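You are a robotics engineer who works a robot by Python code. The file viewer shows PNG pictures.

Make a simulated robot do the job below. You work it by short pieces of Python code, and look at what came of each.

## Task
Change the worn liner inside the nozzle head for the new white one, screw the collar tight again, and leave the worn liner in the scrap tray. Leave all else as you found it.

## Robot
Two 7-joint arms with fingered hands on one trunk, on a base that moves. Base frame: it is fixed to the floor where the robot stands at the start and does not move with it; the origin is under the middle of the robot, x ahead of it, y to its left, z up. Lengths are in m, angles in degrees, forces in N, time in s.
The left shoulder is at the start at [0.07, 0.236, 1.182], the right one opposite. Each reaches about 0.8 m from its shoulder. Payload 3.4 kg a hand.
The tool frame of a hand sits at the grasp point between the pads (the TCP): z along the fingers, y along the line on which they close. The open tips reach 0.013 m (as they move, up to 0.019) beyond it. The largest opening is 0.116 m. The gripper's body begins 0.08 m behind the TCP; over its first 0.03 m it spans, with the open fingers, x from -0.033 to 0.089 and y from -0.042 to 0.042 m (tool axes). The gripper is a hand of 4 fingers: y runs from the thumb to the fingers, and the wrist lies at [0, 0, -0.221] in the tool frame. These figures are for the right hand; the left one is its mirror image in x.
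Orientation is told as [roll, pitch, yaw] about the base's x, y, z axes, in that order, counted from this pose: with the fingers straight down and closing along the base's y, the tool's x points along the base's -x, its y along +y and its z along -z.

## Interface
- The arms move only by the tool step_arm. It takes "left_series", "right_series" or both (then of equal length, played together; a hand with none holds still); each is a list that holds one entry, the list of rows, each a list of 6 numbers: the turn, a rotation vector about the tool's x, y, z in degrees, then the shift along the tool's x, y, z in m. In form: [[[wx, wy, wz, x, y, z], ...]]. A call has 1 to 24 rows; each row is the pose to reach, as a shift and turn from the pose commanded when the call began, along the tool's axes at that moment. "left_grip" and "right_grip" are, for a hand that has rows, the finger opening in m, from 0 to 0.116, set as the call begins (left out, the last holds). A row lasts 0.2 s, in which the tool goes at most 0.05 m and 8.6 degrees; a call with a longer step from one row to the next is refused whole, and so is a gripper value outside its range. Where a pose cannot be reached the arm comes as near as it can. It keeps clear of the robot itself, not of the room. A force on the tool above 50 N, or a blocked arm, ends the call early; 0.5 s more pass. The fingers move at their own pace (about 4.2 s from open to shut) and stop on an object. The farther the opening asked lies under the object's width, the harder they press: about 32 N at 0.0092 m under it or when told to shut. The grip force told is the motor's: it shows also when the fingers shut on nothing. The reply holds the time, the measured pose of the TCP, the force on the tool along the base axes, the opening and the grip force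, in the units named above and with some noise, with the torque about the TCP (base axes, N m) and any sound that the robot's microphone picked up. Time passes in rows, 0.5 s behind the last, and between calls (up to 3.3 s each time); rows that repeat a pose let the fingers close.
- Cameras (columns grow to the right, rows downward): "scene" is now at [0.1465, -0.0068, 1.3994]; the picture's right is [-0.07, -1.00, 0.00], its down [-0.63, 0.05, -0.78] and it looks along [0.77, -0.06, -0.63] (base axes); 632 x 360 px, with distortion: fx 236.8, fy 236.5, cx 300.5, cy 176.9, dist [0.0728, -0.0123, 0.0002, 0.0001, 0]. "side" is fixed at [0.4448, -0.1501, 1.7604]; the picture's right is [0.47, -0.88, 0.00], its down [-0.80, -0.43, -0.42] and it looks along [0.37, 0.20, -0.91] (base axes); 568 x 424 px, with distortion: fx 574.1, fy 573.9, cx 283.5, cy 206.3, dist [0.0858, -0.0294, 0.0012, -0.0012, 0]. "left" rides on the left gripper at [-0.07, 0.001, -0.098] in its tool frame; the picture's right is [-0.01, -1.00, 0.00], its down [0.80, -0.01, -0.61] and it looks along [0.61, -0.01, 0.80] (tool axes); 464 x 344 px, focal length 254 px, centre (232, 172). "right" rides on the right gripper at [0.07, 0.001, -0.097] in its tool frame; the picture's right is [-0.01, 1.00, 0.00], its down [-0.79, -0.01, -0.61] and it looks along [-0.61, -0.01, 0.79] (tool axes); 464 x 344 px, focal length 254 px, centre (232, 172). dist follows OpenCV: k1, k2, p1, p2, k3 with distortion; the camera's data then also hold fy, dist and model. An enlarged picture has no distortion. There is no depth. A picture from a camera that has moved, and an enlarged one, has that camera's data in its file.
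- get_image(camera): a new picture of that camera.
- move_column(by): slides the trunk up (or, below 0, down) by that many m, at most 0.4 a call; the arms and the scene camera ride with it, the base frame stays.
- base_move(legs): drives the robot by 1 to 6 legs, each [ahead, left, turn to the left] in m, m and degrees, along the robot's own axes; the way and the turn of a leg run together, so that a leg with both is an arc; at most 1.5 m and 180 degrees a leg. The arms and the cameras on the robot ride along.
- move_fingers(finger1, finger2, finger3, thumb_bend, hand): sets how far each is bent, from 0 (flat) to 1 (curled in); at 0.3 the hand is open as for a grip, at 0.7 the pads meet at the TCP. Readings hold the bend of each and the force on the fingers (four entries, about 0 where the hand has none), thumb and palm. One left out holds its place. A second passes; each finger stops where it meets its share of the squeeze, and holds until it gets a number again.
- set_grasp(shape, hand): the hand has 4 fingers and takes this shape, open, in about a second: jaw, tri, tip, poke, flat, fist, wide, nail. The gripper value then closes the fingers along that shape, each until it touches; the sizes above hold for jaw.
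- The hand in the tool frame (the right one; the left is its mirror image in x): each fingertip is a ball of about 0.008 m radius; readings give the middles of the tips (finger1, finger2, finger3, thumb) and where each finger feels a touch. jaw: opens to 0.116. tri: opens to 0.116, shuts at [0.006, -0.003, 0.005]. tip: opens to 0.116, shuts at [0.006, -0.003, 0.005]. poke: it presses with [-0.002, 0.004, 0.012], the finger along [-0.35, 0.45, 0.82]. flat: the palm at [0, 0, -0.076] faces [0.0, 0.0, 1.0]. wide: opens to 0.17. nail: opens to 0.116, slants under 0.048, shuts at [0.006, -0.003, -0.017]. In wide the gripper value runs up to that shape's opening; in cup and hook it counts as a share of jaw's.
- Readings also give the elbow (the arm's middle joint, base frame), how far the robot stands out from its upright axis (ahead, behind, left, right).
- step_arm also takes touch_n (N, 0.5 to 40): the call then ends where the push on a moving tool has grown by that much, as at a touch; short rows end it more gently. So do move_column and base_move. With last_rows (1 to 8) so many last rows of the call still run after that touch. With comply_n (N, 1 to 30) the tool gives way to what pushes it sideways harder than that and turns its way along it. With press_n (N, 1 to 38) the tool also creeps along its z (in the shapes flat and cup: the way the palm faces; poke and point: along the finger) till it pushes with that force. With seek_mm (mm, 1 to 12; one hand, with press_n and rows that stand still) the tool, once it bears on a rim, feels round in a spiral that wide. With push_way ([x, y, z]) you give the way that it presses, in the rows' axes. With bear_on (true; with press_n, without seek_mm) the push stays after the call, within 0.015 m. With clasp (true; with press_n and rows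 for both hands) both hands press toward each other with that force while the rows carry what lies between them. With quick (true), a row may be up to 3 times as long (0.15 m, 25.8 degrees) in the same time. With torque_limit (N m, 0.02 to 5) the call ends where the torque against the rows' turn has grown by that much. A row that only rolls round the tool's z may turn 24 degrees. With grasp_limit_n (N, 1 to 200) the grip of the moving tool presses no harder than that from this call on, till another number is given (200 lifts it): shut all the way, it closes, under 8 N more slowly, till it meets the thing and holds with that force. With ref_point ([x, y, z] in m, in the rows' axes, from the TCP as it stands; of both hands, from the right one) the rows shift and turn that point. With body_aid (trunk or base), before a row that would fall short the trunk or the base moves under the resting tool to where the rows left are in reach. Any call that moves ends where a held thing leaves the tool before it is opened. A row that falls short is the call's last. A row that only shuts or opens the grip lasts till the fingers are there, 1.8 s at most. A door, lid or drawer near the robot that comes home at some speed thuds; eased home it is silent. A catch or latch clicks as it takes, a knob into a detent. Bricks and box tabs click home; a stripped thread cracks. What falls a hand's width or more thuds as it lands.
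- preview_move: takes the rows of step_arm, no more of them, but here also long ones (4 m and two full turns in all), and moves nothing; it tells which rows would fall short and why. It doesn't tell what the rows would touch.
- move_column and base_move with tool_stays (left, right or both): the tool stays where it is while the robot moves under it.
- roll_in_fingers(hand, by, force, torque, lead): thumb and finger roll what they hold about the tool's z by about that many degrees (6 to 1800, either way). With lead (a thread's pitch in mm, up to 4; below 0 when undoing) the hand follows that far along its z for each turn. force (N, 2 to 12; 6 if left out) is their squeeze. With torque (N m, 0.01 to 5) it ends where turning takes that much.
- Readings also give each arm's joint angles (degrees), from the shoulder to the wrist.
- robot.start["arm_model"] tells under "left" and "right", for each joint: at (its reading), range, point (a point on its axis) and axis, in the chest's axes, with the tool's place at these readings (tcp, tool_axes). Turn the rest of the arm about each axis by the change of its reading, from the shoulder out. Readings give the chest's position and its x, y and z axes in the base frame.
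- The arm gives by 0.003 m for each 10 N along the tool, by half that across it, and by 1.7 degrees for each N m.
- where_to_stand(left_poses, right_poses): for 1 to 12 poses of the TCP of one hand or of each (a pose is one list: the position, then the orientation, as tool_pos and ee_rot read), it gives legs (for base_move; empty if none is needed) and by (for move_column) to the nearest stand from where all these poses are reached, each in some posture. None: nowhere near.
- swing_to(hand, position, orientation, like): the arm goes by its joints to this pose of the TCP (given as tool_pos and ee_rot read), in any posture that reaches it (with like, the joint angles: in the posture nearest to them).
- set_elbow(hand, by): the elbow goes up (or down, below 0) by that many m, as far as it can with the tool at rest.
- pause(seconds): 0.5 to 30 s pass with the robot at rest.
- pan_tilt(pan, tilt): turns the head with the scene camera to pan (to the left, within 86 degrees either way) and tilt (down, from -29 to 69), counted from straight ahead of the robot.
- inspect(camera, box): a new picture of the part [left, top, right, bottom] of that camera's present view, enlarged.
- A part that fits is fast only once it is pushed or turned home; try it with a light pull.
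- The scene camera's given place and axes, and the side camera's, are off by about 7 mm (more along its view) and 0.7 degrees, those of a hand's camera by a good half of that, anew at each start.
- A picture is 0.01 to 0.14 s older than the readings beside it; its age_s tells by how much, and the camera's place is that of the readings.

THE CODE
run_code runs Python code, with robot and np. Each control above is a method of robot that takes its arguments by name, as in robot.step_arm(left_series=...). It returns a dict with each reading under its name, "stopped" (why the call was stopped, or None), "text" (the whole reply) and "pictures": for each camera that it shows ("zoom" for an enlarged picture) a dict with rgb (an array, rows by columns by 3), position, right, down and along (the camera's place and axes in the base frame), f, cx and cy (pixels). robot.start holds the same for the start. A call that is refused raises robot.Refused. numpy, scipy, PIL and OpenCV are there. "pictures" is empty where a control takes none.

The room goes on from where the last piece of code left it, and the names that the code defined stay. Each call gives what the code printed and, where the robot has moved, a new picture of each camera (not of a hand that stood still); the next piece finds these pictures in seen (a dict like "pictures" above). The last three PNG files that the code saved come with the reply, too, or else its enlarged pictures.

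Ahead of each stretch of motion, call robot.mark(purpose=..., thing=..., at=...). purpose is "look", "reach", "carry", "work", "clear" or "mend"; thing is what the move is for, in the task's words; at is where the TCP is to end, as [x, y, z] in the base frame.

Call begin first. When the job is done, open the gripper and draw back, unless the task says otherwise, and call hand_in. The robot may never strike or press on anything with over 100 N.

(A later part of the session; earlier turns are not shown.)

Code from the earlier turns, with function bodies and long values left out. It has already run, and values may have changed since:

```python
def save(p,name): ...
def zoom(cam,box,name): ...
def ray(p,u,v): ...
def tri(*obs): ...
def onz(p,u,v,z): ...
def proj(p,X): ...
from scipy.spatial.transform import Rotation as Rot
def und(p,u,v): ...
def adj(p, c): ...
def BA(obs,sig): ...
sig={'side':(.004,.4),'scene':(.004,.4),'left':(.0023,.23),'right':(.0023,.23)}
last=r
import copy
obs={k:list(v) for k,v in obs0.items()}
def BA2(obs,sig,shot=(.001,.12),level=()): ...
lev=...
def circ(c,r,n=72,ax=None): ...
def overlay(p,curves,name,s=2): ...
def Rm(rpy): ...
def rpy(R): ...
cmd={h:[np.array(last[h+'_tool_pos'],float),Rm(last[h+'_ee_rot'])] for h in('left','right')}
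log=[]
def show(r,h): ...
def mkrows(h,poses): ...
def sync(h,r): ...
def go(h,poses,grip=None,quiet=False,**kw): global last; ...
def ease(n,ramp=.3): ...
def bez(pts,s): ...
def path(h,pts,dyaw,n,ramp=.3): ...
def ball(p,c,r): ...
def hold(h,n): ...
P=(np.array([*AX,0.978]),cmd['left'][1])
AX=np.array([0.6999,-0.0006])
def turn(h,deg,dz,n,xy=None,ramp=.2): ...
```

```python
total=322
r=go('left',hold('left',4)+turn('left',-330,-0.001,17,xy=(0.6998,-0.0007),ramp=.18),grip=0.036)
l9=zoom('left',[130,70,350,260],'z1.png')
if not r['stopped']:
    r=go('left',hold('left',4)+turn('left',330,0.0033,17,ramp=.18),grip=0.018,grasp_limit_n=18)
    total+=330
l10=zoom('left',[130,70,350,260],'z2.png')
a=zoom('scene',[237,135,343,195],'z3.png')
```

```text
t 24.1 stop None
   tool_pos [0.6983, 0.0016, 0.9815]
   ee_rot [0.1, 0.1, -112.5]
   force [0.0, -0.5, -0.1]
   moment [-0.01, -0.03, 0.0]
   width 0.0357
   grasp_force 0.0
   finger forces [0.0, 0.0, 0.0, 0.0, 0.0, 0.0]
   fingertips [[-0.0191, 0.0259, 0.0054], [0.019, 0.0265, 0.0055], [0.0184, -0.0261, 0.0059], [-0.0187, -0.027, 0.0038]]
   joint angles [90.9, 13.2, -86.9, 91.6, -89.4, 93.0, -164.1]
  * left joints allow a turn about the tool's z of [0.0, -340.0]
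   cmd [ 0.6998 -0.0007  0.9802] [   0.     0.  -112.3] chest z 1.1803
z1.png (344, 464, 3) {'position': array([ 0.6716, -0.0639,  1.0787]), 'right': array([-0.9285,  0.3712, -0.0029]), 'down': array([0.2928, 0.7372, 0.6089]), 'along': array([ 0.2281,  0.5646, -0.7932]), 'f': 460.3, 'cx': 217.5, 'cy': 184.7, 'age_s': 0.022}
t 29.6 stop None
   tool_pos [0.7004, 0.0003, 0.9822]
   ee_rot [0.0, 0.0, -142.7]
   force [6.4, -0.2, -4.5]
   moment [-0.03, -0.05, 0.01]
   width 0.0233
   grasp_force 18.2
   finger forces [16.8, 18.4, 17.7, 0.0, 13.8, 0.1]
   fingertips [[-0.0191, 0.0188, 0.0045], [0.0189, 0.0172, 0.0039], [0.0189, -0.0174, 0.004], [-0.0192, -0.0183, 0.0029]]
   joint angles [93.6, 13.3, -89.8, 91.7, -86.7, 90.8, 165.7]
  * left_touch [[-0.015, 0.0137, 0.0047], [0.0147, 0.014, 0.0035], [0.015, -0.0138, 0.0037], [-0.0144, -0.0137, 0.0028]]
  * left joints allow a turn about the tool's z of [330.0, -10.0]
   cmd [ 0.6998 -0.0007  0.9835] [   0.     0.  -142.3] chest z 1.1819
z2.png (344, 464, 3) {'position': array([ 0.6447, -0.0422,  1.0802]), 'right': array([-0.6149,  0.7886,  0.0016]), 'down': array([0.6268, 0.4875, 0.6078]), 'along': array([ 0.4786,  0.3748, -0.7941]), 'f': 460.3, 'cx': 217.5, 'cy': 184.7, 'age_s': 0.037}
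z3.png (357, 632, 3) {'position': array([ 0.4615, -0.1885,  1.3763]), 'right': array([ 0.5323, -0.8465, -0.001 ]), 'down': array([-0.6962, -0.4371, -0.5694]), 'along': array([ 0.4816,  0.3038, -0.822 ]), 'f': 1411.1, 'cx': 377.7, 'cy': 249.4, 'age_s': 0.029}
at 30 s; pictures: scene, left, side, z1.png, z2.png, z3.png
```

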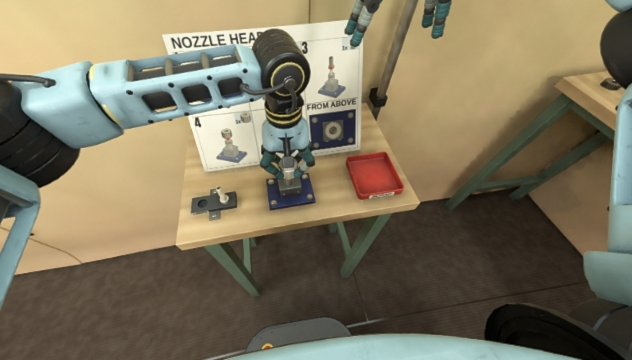

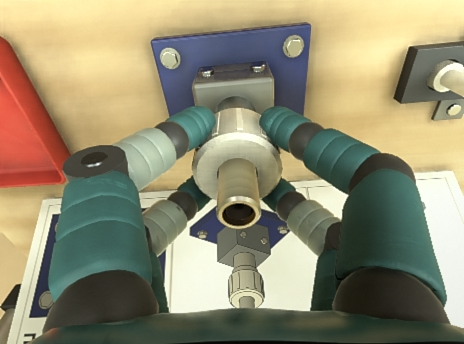

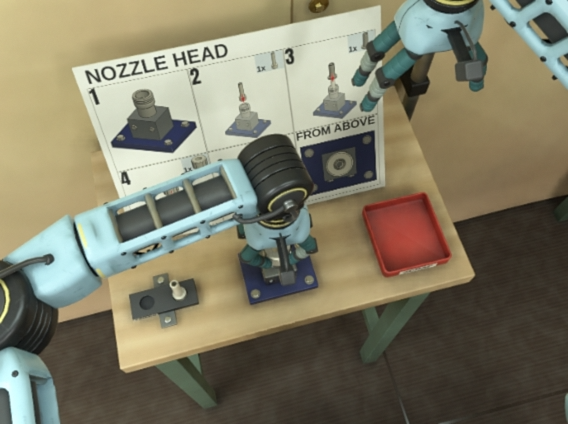

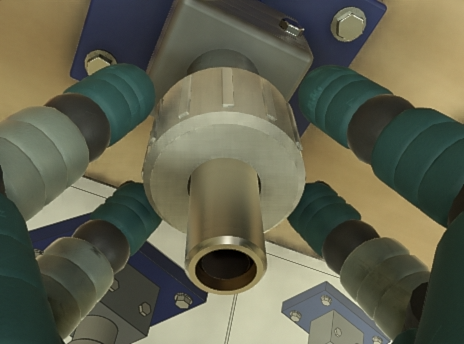

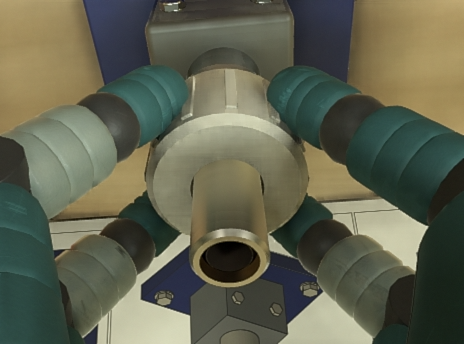

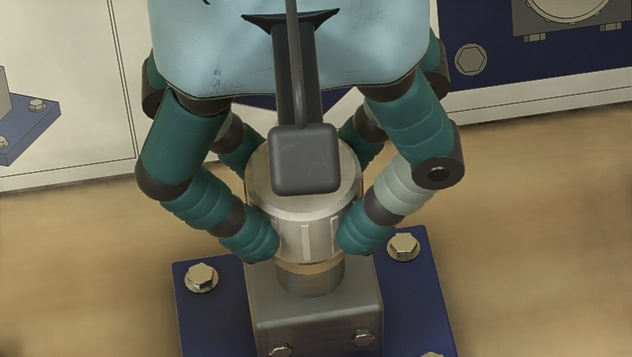

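```python
r=go('left',hold('left',3)+turn('left',-330,-0.0015,17,xy=(0.7003,-0.0008),ramp=.18),grip=0.036)
l9=zoom('left',[130,70,350,260],'z1.png')
if not r['stopped']:
    r=go('left',hold('left',4)+turn('left',330,0.0033,17,ramp=.18),grip=0.018,grasp_limit_n=18)
    total+=330
l11=zoom('left',[130,70,350,260],'z2.png')
a=zoom('scene',[237,135,343,195],'z3.png')
```

```text
t 35.6 stop None
   tool_pos [0.699, 0.0007, 0.9844]
   ee_rot [0.2, 0.1, -112.6]
   force [0.0, 1.1, -0.7]
   moment [0.01, -0.02, -0.02]
   width 0.0367
   grasp_force 0.1
   finger forces [0.1, 0.0, 0.1, 0.0, 0.0, 0.1]
   fingertips [[-0.0199, 0.0257, 0.0044], [0.0197, 0.0255, 0.0055], [0.0188, -0.0262, 0.0034], [-0.0186, -0.0257, 0.0055]]
   joint angles [90.6, 13.2, -86.6, 91.5, -89.5, 93.3, -164.4]
  * left joints allow a turn about the tool's z of [0.0, -340.0]
   cmd [ 0.7003 -0.0008  0.982 ] [   0.     0.  -112.3] chest z 1.1826
z1.png (344, 464, 3) {'position': array([ 0.6719, -0.0627,  1.0814]), 'right': array([-0.9268,  0.3756, -0.0023]), 'down': array([0.2972, 0.7372, 0.6067]), 'along': array([ 0.2296,  0.5617, -0.7949]), 'f': 460.3, 'cx': 217.5, 'cy': 184.7, 'age_s': 0.023}
t 41.0 stop None
   tool_pos [0.7002, 0.0004, 0.9856]
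   ee_rot [0.1, 0.0, -142.1]
   force [2.3, 1.1, -2.4]
   moment [0.01, -0.01, -0.03]
   width 0.0231
   grasp_force 18.2
   finger forces [16.2, 17.0, 15.0, 0.0, 15.4, 0.0]
   fingertips [[-0.0191, 0.0186, 0.0041], [0.0194, 0.0173, 0.0037], [0.0186, -0.0175, 0.0038], [-0.0186, -0.0166, 0.0047]]
   joint angles [93.5, 13.2, -89.2, 91.5, -86.8, 91.3, 166.0]
  * left_touch [[-0.0145, 0.0149, 0.0038], [0.0153, 0.0143, 0.0043], [0.0146, -0.0135, 0.0043], [-0.0154, -0.0132, 0.0038]]
  * left joints allow a turn about the tool's z of [330.0, -10.0]
   cmd [ 0.7003 -0.0008  0.9853] [   0.     0.  -142.3] chest z 1.1814
z2.png (344, 464, 3) {'position': array([ 0.6437, -0.0424,  1.0833]), 'right': array([-0.6206,  0.7842,  0.0002]), 'down': array([0.6228, 0.4927, 0.6077]), 'along': array([ 0.4764,  0.3773, -0.7942]), 'f': 460.3, 'cx': 217.5, 'cy': 184.7, 'age_s': 0.021}
z3.png (357, 632, 3) {'position': array([ 0.4604, -0.1888,  1.3756]), 'right': array([ 0.5323, -0.8466, -0.0007]), 'down': array([-0.6958, -0.437 , -0.5701]), 'along': array([ 0.4823,  0.304 , -0.8216]), 'f': 1411.1, 'cx': 377.7, 'cy': 249.4, 'age_s': 0.046}
at 41 s; pictures: scene, side, z1.png, z2.png, z3.png
```

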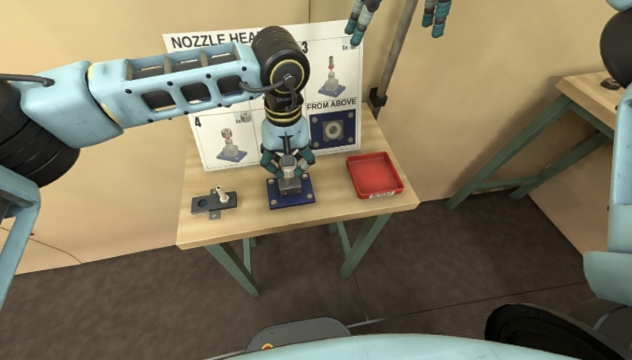

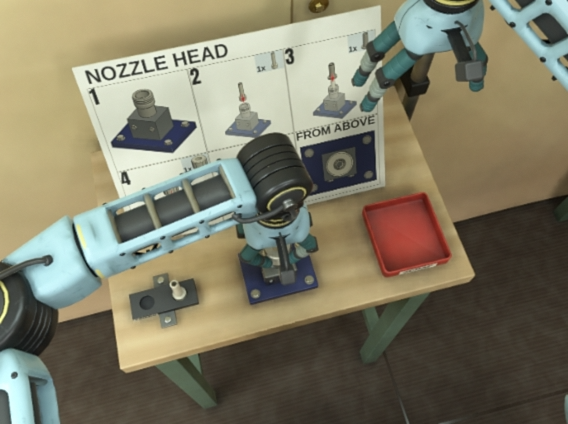

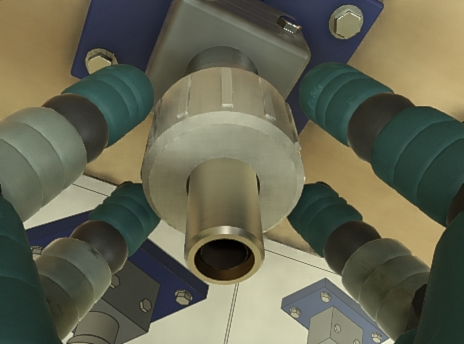

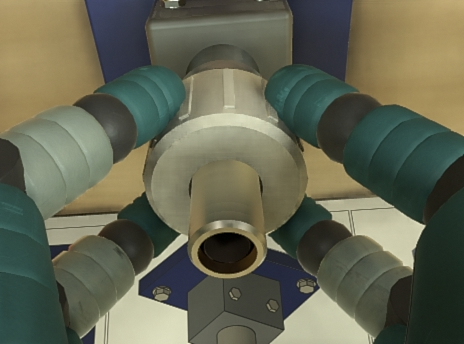

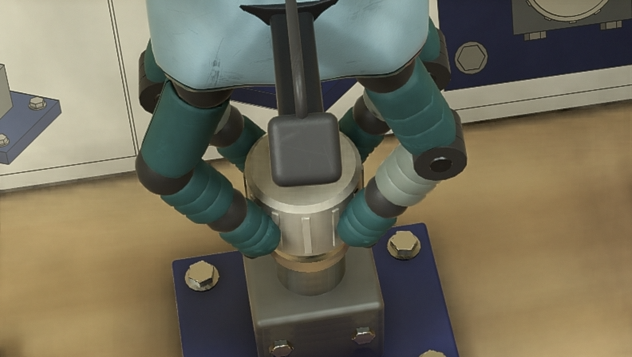

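```python
keep=copy.deepcopy(cmd['left'])
r=go('left',turn('left',0,0.002,3),touch_n=8)
l12=zoom('left',[130,70,350,260],'z2.png')
a=zoom('scene',[237,135,343,195],'z3.png')
```

```text
t 42.0 stop None
   tool_pos [0.7002, 0.0003, 0.9859]
   ee_rot [-0.2, 0.0, -142.2]
   force [2.8, -0.3, -7.9]
   moment [0.02, 0.0, -0.02]
   width 0.0231
   grasp_force 17.4
   finger forces [15.8, 16.7, 14.6, 0.0, 15.1, 0.0]
   fingertips [[-0.0191, 0.0186, 0.0041], [0.0194, 0.0173, 0.0037], [0.0186, -0.0175, 0.0038], [-0.0186, -0.0166, 0.0047]]
   joint angles [93.6, 13.1, -89.1, 91.5, -86.7, 91.5, 166.0]
  * left_touch [[-0.015, 0.0144, 0.0041], [0.0146, 0.0142, 0.0034], [0.0151, -0.0129, 0.0038], [-0.0142, -0.014, 0.004]]
  * left joints allow a turn about the tool's z of [330.0, -10.0]
   cmd [ 0.7003 -0.0008  0.9873] [   0.     0.  -142.3] chest z 1.182
z2.png (344, 464, 3) {'position': array([ 0.6439, -0.0425,  1.0837]), 'right': array([-0.6191,  0.7853,  0.0029]), 'down': array([0.6252, 0.4906, 0.607 ]), 'along': array([ 0.4752,  0.3776, -0.7947]), 'f': 460.3, 'cx': 217.5, 'cy': 184.7, 'age_s': 0.034}
z3.png (357, 632, 3) {'position': array([ 0.461 , -0.1881,  1.3754]), 'right': array([ 0.5323, -0.8465, -0.0005]), 'down': array([-0.696 , -0.4373, -0.5696]), 'along': array([ 0.4819,  0.3036, -0.8219]), 'f': 1411.1, 'cx': 377.7, 'cy': 249.4, 'age_s': 0.026}
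at 42 s; pictures: scene, side, z2.png, z3.png
```

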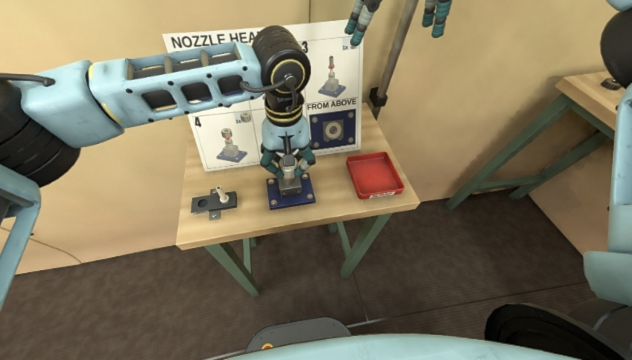

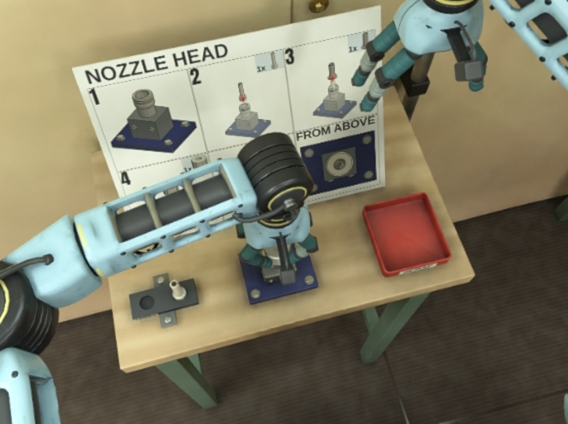

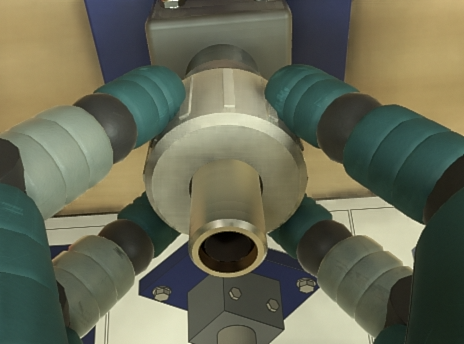

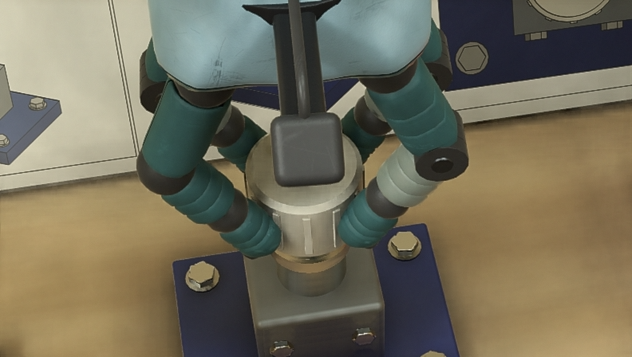

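```python
r=go('left',turn('left',0,-0.003,3)+[(p-[0,0,.003],R) for p,R in turn('left',-330,0,17,xy=(0.7004,-0.0008),ramp=.18)],grip=0.036)
l9=zoom('left',[130,70,350,260],'z1.png')
if not r['stopped']:
    r=go('left',hold('left',4)+turn('left',330,0.0038,17,ramp=.18),grip=0.018,grasp_limit_n=18)
    total+=330
l13=zoom('left',[130,70,350,260],'z2.png')
a=zoom('scene',[237,135,343,195],'z3.png')
```

```text
t 48.0 stop None
   tool_pos [0.6997, -0.0001, 0.986]
   ee_rot [0.2, 0.2, -112.4]
   force [0.1, 0.7, 0.5]
   moment [0.01, 0.0, -0.02]
   width 0.0354
   grasp_force 0.2
   finger forces [0.1, 0.0, 0.1, 0.0, 0.0, 0.0]
   fingertips [[-0.0188, 0.0254, 0.0041], [0.019, 0.026, 0.0052], [0.0184, -0.026, 0.0052], [-0.0193, -0.0258, 0.0052]]
   joint angles [90.8, 13.0, -86.2, 91.5, -89.5, 93.8, -164.1]
  * left joints allow a turn about the tool's z of [0.0, -340.0]
   cmd [ 0.7004 -0.0008  0.9843] [   0.     0.  -112.3] chest z 1.1812
z1.png (344, 464, 3) {'position': array([ 0.6725, -0.0647,  1.0827]), 'right': array([-0.9279,  0.3728, -0.0026]), 'down': array([0.2943, 0.7365, 0.6091]), 'along': array([ 0.229 ,  0.5645, -0.793 ]), 'f': 460.3, 'cx': 217.5, 'cy': 184.7, 'age_s': 0.037}
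t 53.3 stop None
   tool_pos [0.6983, -0.0003, 0.9882]
   ee_rot [-0.1, -0.1, -142.6]
   force [0.5, 0.0, -0.9]
   moment [0.01, 0.02, 0.0]
   width 0.0231
   grasp_force 17.9
   finger forces [16.3, 16.1, 16.2, 0.0, 16.2, 0.0]
   fingertips [[-0.0194, 0.018, 0.0046], [0.0183, 0.0185, 0.0051], [0.0186, -0.018, 0.0041], [-0.0187, -0.0174, 0.0031]]
   joint angles [94.9, 12.9, -89.9, 91.0, -85.3, 91.2, 165.5]
  * left_touch [[-0.015, 0.0143, 0.0045], [0.0145, 0.0141, 0.0041], [0.0143, -0.0139, 0.0047], [-0.0166, -0.0136, 0.003]]
  * left joints allow a turn about the tool's z of [330.0, -10.0]
   cmd [ 0.7004 -0.0008  0.9881] [   0.     0.  -142.3] chest z 1.1812
z2.png (344, 464, 3) {'position': array([ 0.6428, -0.0429,  1.0859]), 'right': array([-0.6155,  0.7882,  0.0021]), 'down': array([0.6285, 0.4891, 0.6047]), 'along': array([ 0.4757,  0.3735, -0.7964]), 'f': 460.3, 'cx': 217.5, 'cy': 184.7, 'age_s': 0.052}
z3.png (357, 632, 3) {'position': array([ 0.4592, -0.1889,  1.3742]), 'right': array([ 0.5323, -0.8465, -0.0003]), 'down': array([-0.6952, -0.437 , -0.5707]), 'along': array([ 0.483 ,  0.304 , -0.8211]), 'f': 1411.1, 'cx': 377.7, 'cy': 249.4, 'age_s': 0.044}
at 53 s; pictures: scene, left, side, z1.png, z2.png, z3.png
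```

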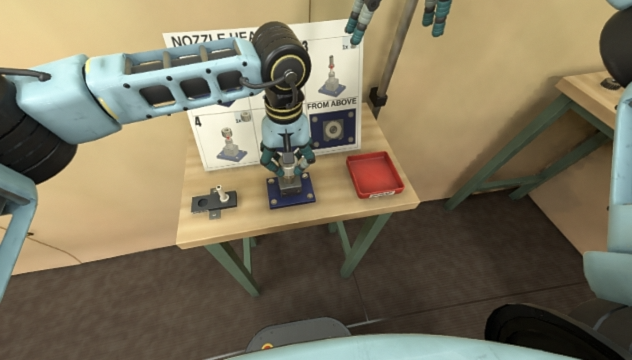

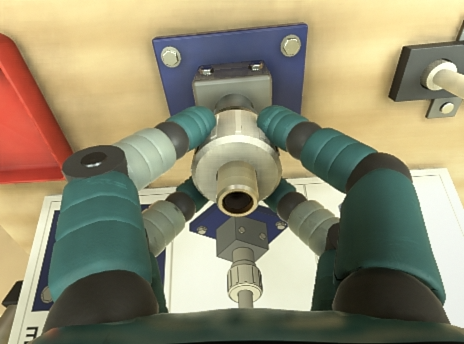

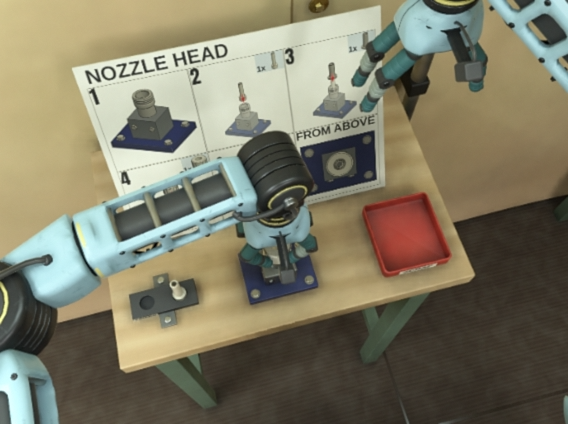

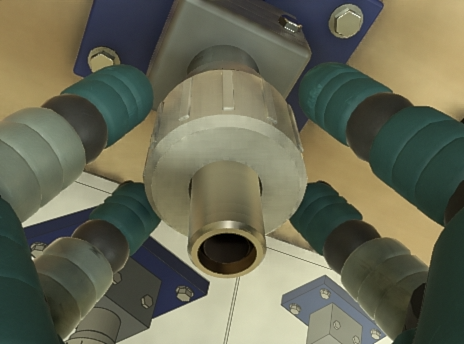

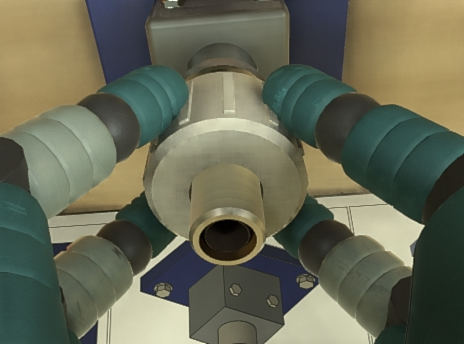

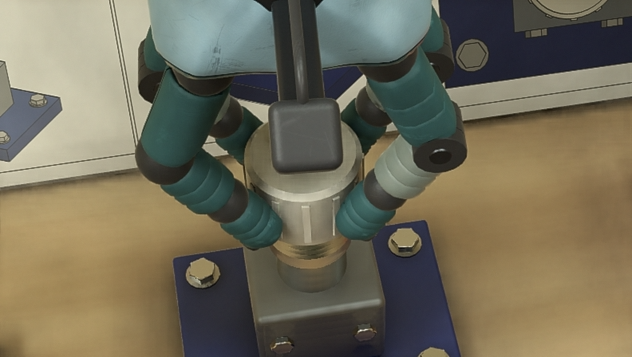

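```python
collar_off=copy.deepcopy(cmd['left']);collar_off_r=r
robot.mark(purpose='carry',thing='collar (lift off the sleeve)',at=[0.7004,-0.0008,1.048])
r=go('left',turn('left',0,0.06,14),touch_n=5)
l14=zoom('left',[130,70,350,260],'z2.png')
s7=zoom('scene',[237,135,343,195],'z3.png')
```

```text
t 56.6 stop None
   tool_pos [0.6989, 0.0002, 1.0482]
   ee_rot [-0.1, -0.1, -142.7]
   force [-0.8, 0.3, 0.0]
   moment [0.03, -0.03, -0.01]
   width 0.0231
   grasp_force 18.1
   finger forces [16.3, 16.2, 16.1, 0.0, 16.3, 0.1]
   fingertips [[-0.0194, 0.018, 0.0046], [0.0183, 0.0185, 0.0051], [0.0186, -0.018, 0.0041], [-0.0187, -0.0174, 0.0031]]
   joint angles [100.0, 12.4, -85.4, 88.7, -80.4, 96.9, 164.6]
  * left_touch [[-0.0146, 0.0137, 0.0043], [0.0146, 0.0144, 0.0038], [0.0148, -0.0139, 0.0045], [-0.0162, -0.013, 0.0031]]
  * left joints allow a turn about the tool's z of [330.0, -10.0]
   cmd [ 0.7004 -0.0008  1.0481] [   0.     0.  -142.3] chest z 1.1812
z2.png (344, 464, 3) {'position': array([ 0.6423, -0.0414,  1.1462]), 'right': array([-0.6144,  0.7889,  0.0023]), 'down': array([0.6288, 0.4879, 0.6055]), 'along': array([ 0.4766,  0.3735, -0.7959]), 'f': 460.3, 'cx': 217.5, 'cy': 184.7, 'age_s': 0.027}
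z3.png (357, 632, 3) {'position': array([ 0.4592, -0.1888,  1.3742]), 'right': array([ 0.5323, -0.8465, -0.0003]), 'down': array([-0.6952, -0.437 , -0.5707]), 'along': array([ 0.483 ,  0.304 , -0.8211]), 'f': 1411.1, 'cx': 377.7, 'cy': 249.4, 'age_s': 0.052}
at 57 s; pictures: scene, left, side, z2.png, z3.png
```

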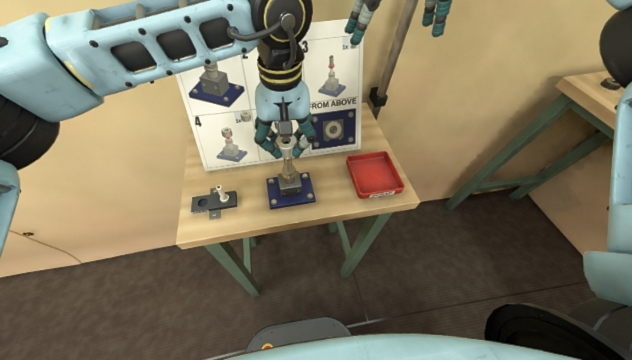

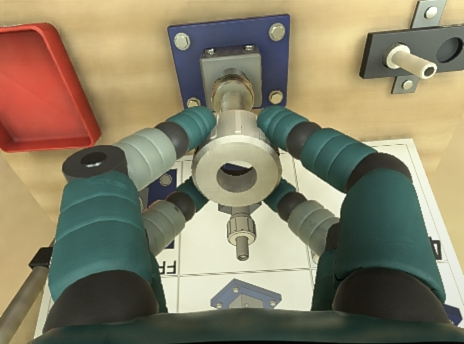

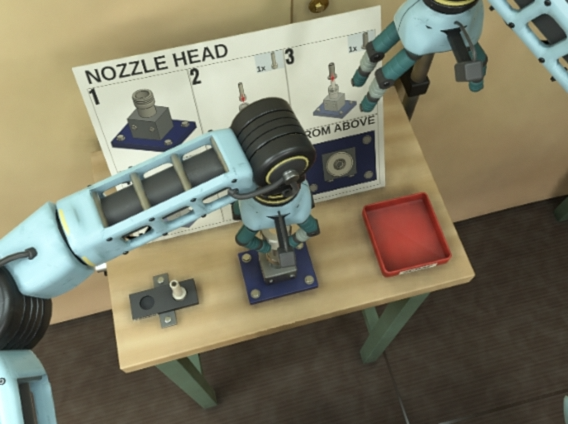

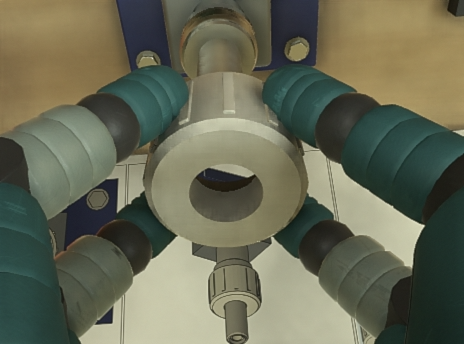

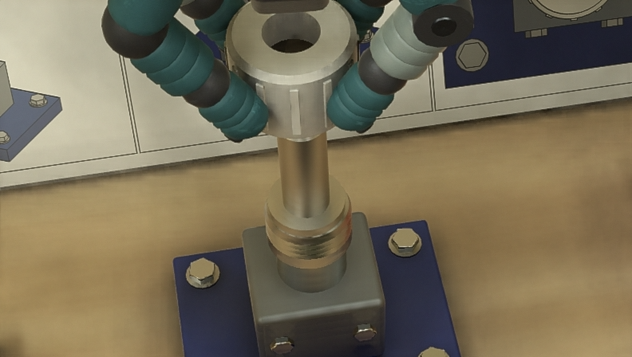

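```python
l15=zoom('left',[150,0,310,120],'z1.png')
l16=zoom('left',[350,0,464,100],'z2.png')
collar_up=copy.deepcopy(cmd['left']);collar_up_r=last
rp=np.mean([x['right_tool_pos'] for x in log],0);rr=np.mean([x['right_ee_rot'] for x in log],0)
print(rp,np.std([x['right_tool_pos'] for x in log],0),rr,np.std([x['right_ee_rot'] for x in log],0))
cmd['right']=[rp,Rm(rr)]
def go2(pl,pr,gl=None,gr=None,**kw):
    global last
    a={'left_series':[mkrows('left',pl)],'right_series':[mkrows('right',pr)]}
    if gl is not None:a['left_grip']=gl
    if gr is not None:a['right_grip']=gr
    r=robot.step_arm(**a,**kw)
    for h,p in(('left',pl),('right',pr)):
        cmd[h]=[np.array(p[-1][0],float),p[-1][1]]
        if r['stopped']: sync(h,r)
        show(r,h)
    last=r;log.append(r);return r
PARK=np.array([0.469,0.209,1.125])
pl=path('left',[[*AX,1.10],PARK],-84,14,.25);pl+=[pl[-1]]*2
pr=path('right',[[0.76,-0.06,1.15],[*AX,1.10],[*AX,1.055]],38,15,.35);pr=hold('right',1)+pr
print(robot.preview_move(left_series=[mkrows('left',pl)],right_series=[mkrows('right',pr)])['text'])
print([round(np.linalg.norm((a[0]-b[0])[:2]),3) for a,b in zip(pl,pr)])
robot.mark(purpose='reach',thing='sleeve over the liner',at=[*AX,1.008])
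r=robot.set_grasp(shape='tri',hand='right');show(r,'right')
```

```text
z1.png (344, 464, 3) {'position': array([ 0.6423, -0.0414,  1.1462]), 'right': array([-0.6144,  0.7889,  0.0023]), 'down': array([0.6288, 0.4879, 0.6055]), 'along': array([ 0.4766,  0.3735, -0.7959]), 'f': 728.8, 'cx': 237.7, 'cy': 493.1, 'age_s': 0.027}
z2.png (344, 464, 3) {'position': array([ 0.6423, -0.0414,  1.1462]), 'right': array([-0.6144,  0.7889,  0.0023]), 'down': array([0.6288, 0.4879, 0.6055]), 'along': array([ 0.4766,  0.3735, -0.7959]), 'f': 874.6, 'cx': -334.1, 'cy': 591.7, 'age_s': 0.027}
[ 0.8932 -0.087   1.1972] [0.0009 0.0006 0.0008] [ 0.1077  0.1    40.1615] [0.0266 0.0392 0.0487]
every row is in reach
left fingertips at the last pose, as now bent (base frame): [[0.441, 0.211, 1.122], [0.468, 0.184, 1.122], [0.493, 0.208, 1.122], [0.467, 0.236, 1.123]]
right fingertips at the last pose, as now bent (base frame): [[0.63, -0.006, 1.049], [0.638, 0.031, 1.049], [0.767, 0.004, 1.05], [0.759, -0.033, 1.05]]
[np.float64(0.212), np.float64(0.216), np.float64(0.227), np.float64(0.243), np.float64(0.256), np.float64(0.266), np.float64(0.273), np.float64(0.28), np.float64(0.288), np.float64(0.297), np.float64(0.305), np.float64(0.311), np.float64(0.314), np.float64(0.313), np.float64(0.312), np.float64(0.312)]
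t 57.5 stop None
   tool_pos [0.8934, -0.0866, 1.1968]
   ee_rot [0.1, 0.1, 40.1]
   force [0.6, 0.3, 0.4]
   moment [0.0, 0.02, 0.02]
   width 0.1159
   grasp_force 0.0
   finger forces [0.1, 0.0, 0.0, 0.0, 0.1, 0.0]
   fingertips [[0.0193, 0.0657, 0.0045], [-0.0191, 0.0662, 0.0055], [-0.0187, -0.0656, 0.0049], [0.0191, -0.0663, 0.0052]]
   joint angles [114.1, 32.5, -83.5, 66.8, -77.9, 115.4, 128.2]
  * left_touch [[-0.0155, 0.0138, 0.0046], [0.0151, 0.0133, 0.0041], [0.0152, -0.0143, 0.0039], [-0.0163, -0.0126, 0.0027]]
   cmd [ 0.8932 -0.087   1.1972] [ 0.11  0.1  40.16] chest z 1.1812
at 57 s; pictures: scene, side, z1.png, z2.png
```

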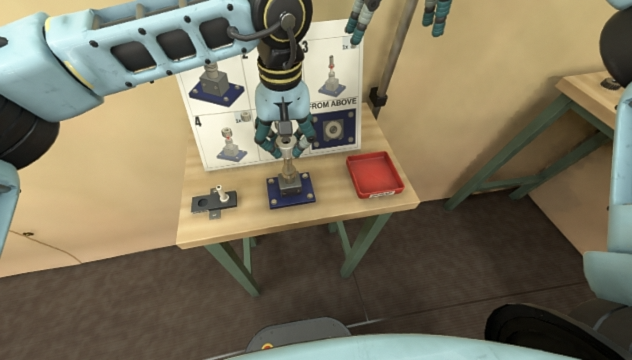

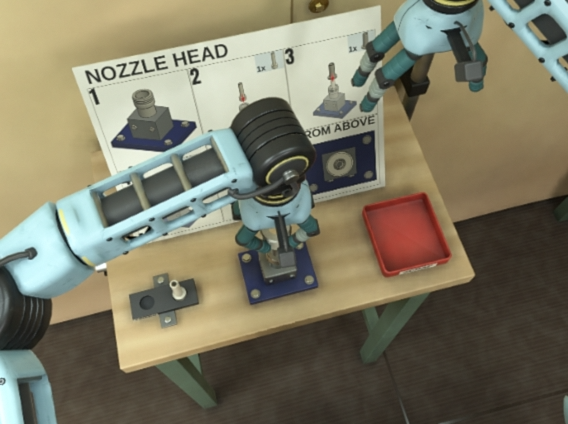

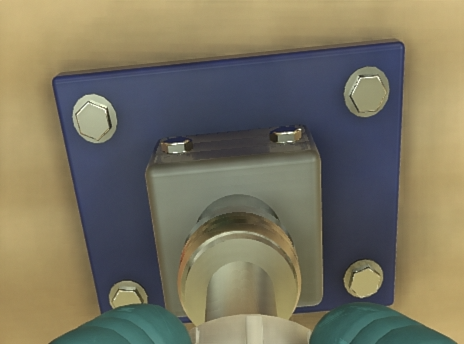

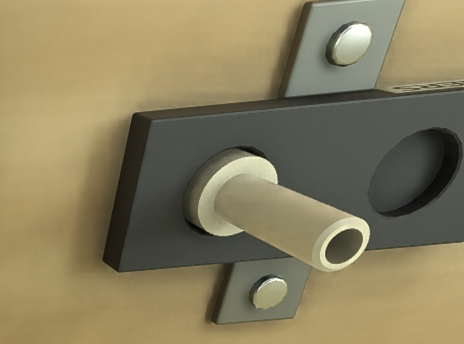

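```python
r=go2(pl,pr,gr=0.028)
r4=zoom('right',[140,40,330,200],'z1.png')
s8=zoom('scene',[237,135,343,195],'z2.png')
```

```text
t 62.0 stop None
   tool_pos [0.4702, 0.2114, 1.1259]
   ee_rot [-0.1, -0.1, 133.6]
   force [-0.6, 1.0, -0.3]
   moment [0.01, 0.0, -0.01]
   width 0.0225
   grasp_force 17.1
   finger forces [15.5, 16.0, 16.8, 0.0, 15.0, 0.0]
   fingertips [[-0.0186, 0.0166, 0.0043], [0.0183, 0.0185, 0.0051], [0.0186, -0.018, 0.0041], [-0.0189, -0.0163, 0.0043]]
   joint angles [104.2, 67.7, -75.1, 113.4, -73.1, 113.2, 53.3]
  * left_touch [[-0.0149, 0.0142, 0.0043], [0.0151, 0.0142, 0.0047], [0.0145, -0.014, 0.0042], [-0.0158, -0.0132, 0.0042]]
  * left joints allow a turn about the tool's z of [220.0, -120.0]
  * right joints allow a turn about the tool's z of [50.0, -300.0]
   cmd [0.469 0.209 1.125] [  0.    0.  133.7] chest z 1.1823
t 62.0 stop None
   tool_pos [0.6987, -0.0013, 1.053]
   ee_rot [-0.2, 0.2, 77.9]
   force [0.7, -0.6, -0.8]
   moment [0.03, 0.02, 0.0]
   width 0.0268
   grasp_force 0.1
   finger forces [0.0, 0.0, 0.0, 0.0, 0.1, 0.0]
   fingertips [[0.0188, 0.022, 0.0046], [-0.0192, 0.0223, 0.0051], [-0.0188, -0.022, 0.0049], [0.0193, -0.0215, 0.0055]]
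   joint angles [108.6, 20.8, -94.5, 95.6, -72.7, 90.8, 126.4]
  * left_touch [[-0.0149, 0.0142, 0.0043], [0.0151, 0.0142, 0.0047], [0.0145, -0.014, 0.0042], [-0.0158, -0.0132, 0.0042]]
  * left joints allow a turn about the tool's z of [220.0, -120.0]
  * right joints allow a turn about the tool's z of [50.0, -300.0]
   cmd [ 0.6999 -0.0006  1.055 ] [ 0.    0.   78.16] chest z 1.1823
z1.png (344, 464, 3) {'position': array([ 0.6825, -0.0691,  1.1506]), 'right': array([-0.9764,  0.2161, -0.0054]), 'down': array([0.169 , 0.779 , 0.6039]), 'along': array([ 0.1347,  0.5886, -0.7971]), 'f': 546.6, 'cx': 225.6, 'cy': 283.8, 'age_s': 0.046}
z2.png (357, 632, 3) {'position': array([ 0.4571, -0.1876,  1.376 ]), 'right': array([ 0.5323, -0.8465,  0.0013]), 'down': array([-0.6943, -0.4375, -0.5714]), 'along': array([ 0.4843,  0.3033, -0.8207]), 'f': 1411.1, 'cx': 377.7, 'cy': 249.4, 'age_s': 0.04}
at 62 s; pictures: scene, right, left, side, z1.png, z2.png
```

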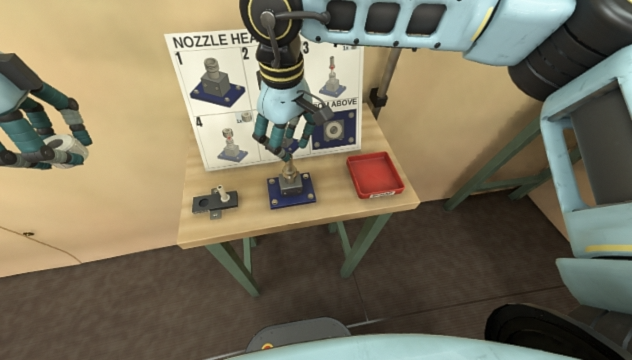

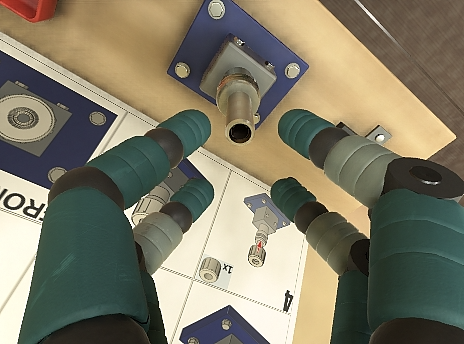

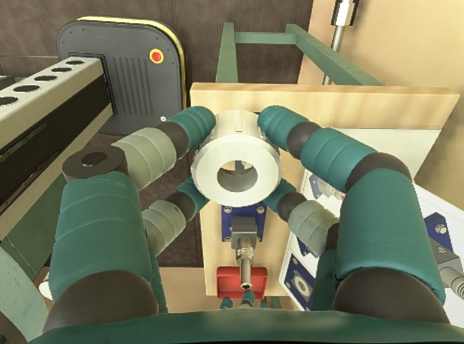

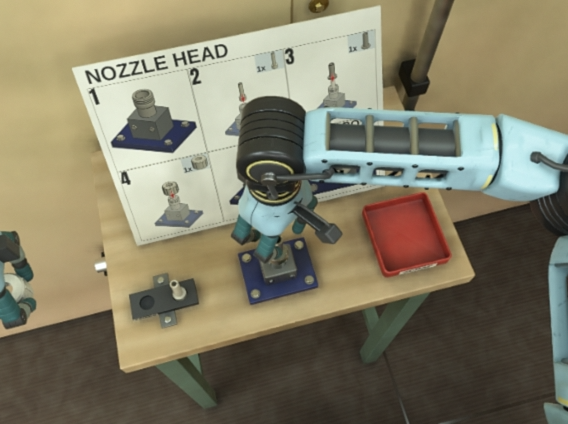

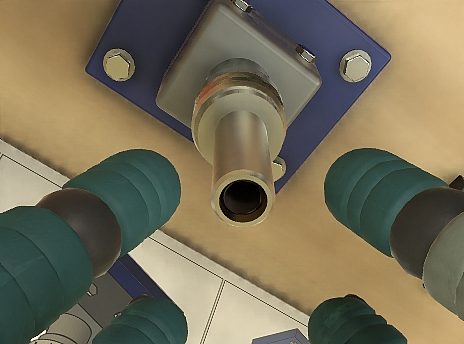

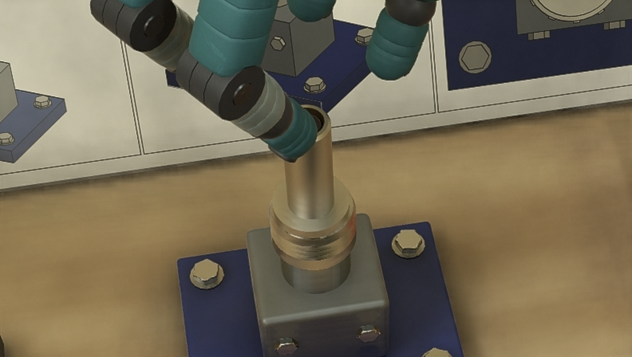

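```python
r5=zoom('right',[160,0,320,150],'z1.png')
l17=zoom('left',[170,200,320,315],'z2.png')
s9=zoom('scene',[237,110,343,170],'z3.png')
rv=last
```

```text
z1.png (344, 464, 3) {'position': array([ 0.6825, -0.0691,  1.1506]), 'right': array([-0.9764,  0.2161, -0.0054]), 'down': array([0.169 , 0.779 , 0.6039]), 'along': array([ 0.1347,  0.5886, -0.7971]), 'f': 583.0, 'cx': 213.7, 'cy': 394.5, 'age_s': 0.046}
z2.png (344, 464, 3) {'position': array([0.4203, 0.2597, 1.2224]), 'right': array([0.7187, 0.6953, 0.0012]), 'down': array([ 0.5533, -0.573 ,  0.6045]), 'along': array([ 0.4211, -0.4337, -0.7966]), 'f': 760.5, 'cx': 193.1, 'cy': -83.8, 'age_s': 0.048}
z3.png (357, 632, 3) {'position': array([ 0.4571, -0.1876,  1.376 ]), 'right': array([ 0.5323, -0.8465,  0.0013]), 'down': array([-0.6943, -0.4375, -0.5714]), 'along': array([ 0.4843,  0.3033, -0.8207]), 'f': 1416.7, 'cx': 377.9, 'cy': 398.6, 'age_s': 0.04}
at 62 s; pictures: z1.png, z2.png, z3.png
```

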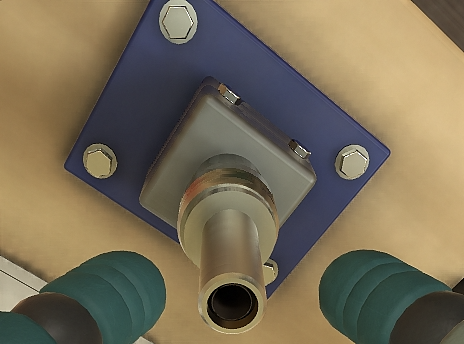

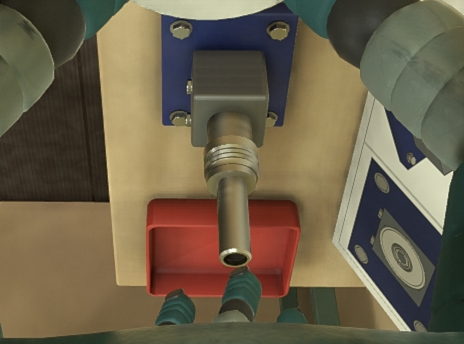

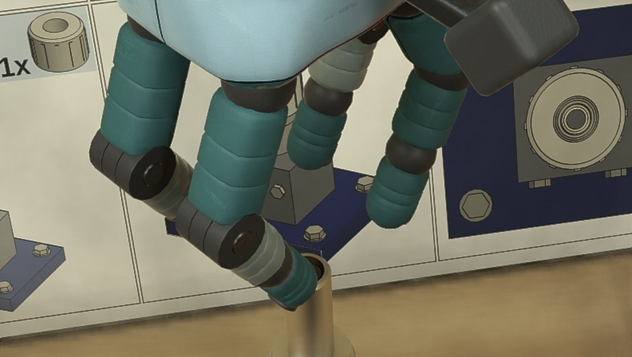

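```python
add={
'bFL':[('right',r5,354,164),('left',l15,368,92),('left',l17,180,32),('scene',s8,206,272) if 0 else ('right',r4,357,68)],
'bFR':[('right',r5,178,22),('left',l15,92,120)],
'bBR':[('right',r5,97,163),('left',l17,181,121) if 0 else ('scene',s8,409,240)],
'bBL':[('left',l15,366,283),('left',l17,279,33),('scene',s8,206,271)],
'pFL':[('right',r5,392,152),('left',l15,405,42)],
'pBR':[('right',r5,62,167),('scene',s8,429,222)],
'pFR':[('left',l15,52,78)],
'pBL':[('scene',s8,177,259)],
'liner':[('left',l16,343,245)],
'hbF':[('left',l16,351,45)],'hbB':[('left',l16,271,293)],'hBR':[('left',l16,118,272)],'hFR':[('left',l16,150,119)],
}
for k in add: obs[k]+=add[k]
obs['sl']=[('right',r5,232,306),('left',l17,235,259)]
C1,X1,fix=BA2(obs,sig,level=lev)
for c in C1: print(c if isinstance(c,str) else np.array(c),C1[c][:3],np.degrees(C1[c][3:]))
for n in X1: print(n,X1[n],max(np.abs(proj(fix(c,p),X1[n])-[u,v]).max() for c,p,u,v in obs[n]).round(1))
print(np.mean([X1[k] for k in ['bFL','bFR','bBL','bBR']],0))
def tipsW(r,h):
    p0=np.array(r[h+'_tool_pos']);R=Rm(r[h+'_ee_rot'])
    return [p0+R@np.array(t) for t in r[h+'_fingertips']]
for c,p,n in[('right',r4,'z1.png'),('left',l17,'z2.png'),('scene',s9,'z3.png')]:
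    pa=fix(c,p)
    overlay(pa,[ball(pa,t,.008) for t in tipsW(rv,'right')]+[circ(X1['sl'],.0078),circ([*X1['sl'][:2],.976],.0135)],n)
```

```text
side [-0.0024  0.0018  0.0095] [ 0.2281 -0.063   0.2139]
scene [-0.0044 -0.0009 -0.0082] [ 0.2433 -0.2561  0.014 ]
left [-0.0028  0.0018 -0.0037] [0.1611 0.1391 0.2513]
right [-0.003  -0.001   0.0051] [ 0.0639 -0.021  -0.4202]
[ 0.1465 -0.0068  1.3994] [ 0.0002 -0.0001 -0.    ] [0.0211 0.0431 0.0279]
[0.4203 0.2597 1.2224] [0.     0.0001 0.    ] [-0.0166  0.0013  0.0023]
[ 0.4448 -0.1501  1.7604] [-0.0001  0.0001  0.0002] [ 0.018  -0.0056  0.0171]
[ 0.4571 -0.1876  1.376 ] [-0.0002 -0.     -0.    ] [ 0.0041 -0.032  -0.0116]
[ 0.4584 -0.2128  1.2945] [ 0.     -0.0003 -0.0002] [ 0.0357  0.0154 -0.0828]
[ 0.4588 -0.1881  1.3756] [-0.0002  0.     -0.0001] [-0.0062 -0.03   -0.0145]
[0.592  0.1696 1.2151] [-0.0001  0.0002 -0.0004] [-0.0012 -0.0031  0.0018]
[ 0.6423 -0.0414  1.1462] [-0.0003  0.0005 -0.    ] [ 0.0001  0.007  -0.0075]
[ 0.6825 -0.0691  1.1506] [-0.0004  0.0001  0.0007] [-0.0177 -0.0214  0.0133]
[ 0.6847 -0.0687  1.139 ] [ 0.0001 -0.0012  0.0001] [0.0476 0.0218 0.0365]
[0.6945 0.248  1.2144] [-0.0001  0.0002 -0.0001] [0.0092 0.0057 0.0148]
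tip [0.6989 0.0002 1.0192] 0.8
bFL [0.6474 0.0115 0.8979] 1.5
bFR [ 0.7058 -0.0514  0.8979] 1.1
bBL [0.6915 0.0525 0.8979] 1.1
bBR [ 0.7499 -0.0108  0.8979] 0.8
pFL [0.631  0.012  0.8923] 3.3
pFR [ 0.7049 -0.0675  0.8923] 1.5
pBL [0.6924 0.0689 0.8922] 1.7
pBR [ 0.7663 -0.0111  0.8923] 1.1
liner [0.5937 0.1141 0.945 ] 0.5
hole [0.5597 0.1509 0.8932] 1.5
hFL [0.5285 0.1556 0.8931] 2.3
hFR [0.5961 0.0825 0.8932] 1.6
hBL [0.5574 0.1821 0.8932] 5.7
hBR [0.6249 0.1093 0.8931] 1.9
hbF [0.5534 0.1108 0.8879] 1.0
hbB [0.6002 0.1542 0.8881] 0.8
tFL [ 0.7679 -0.1513  0.9055] 1.7
tFR [ 0.8389 -0.2294  0.9054] 2.2
tBR [ 0.9237 -0.153   0.9054] 2.3
tBL [ 0.8541 -0.075   0.9054] 1.0
corner [ 0.841  -0.2754  0.8789] 1.3
sl [0.6978 0.0006 1.0188] 0.1
[0.6986 0.0005 0.8979]
at 62 s; pictures: z1.png, z2.png, z3.png
```

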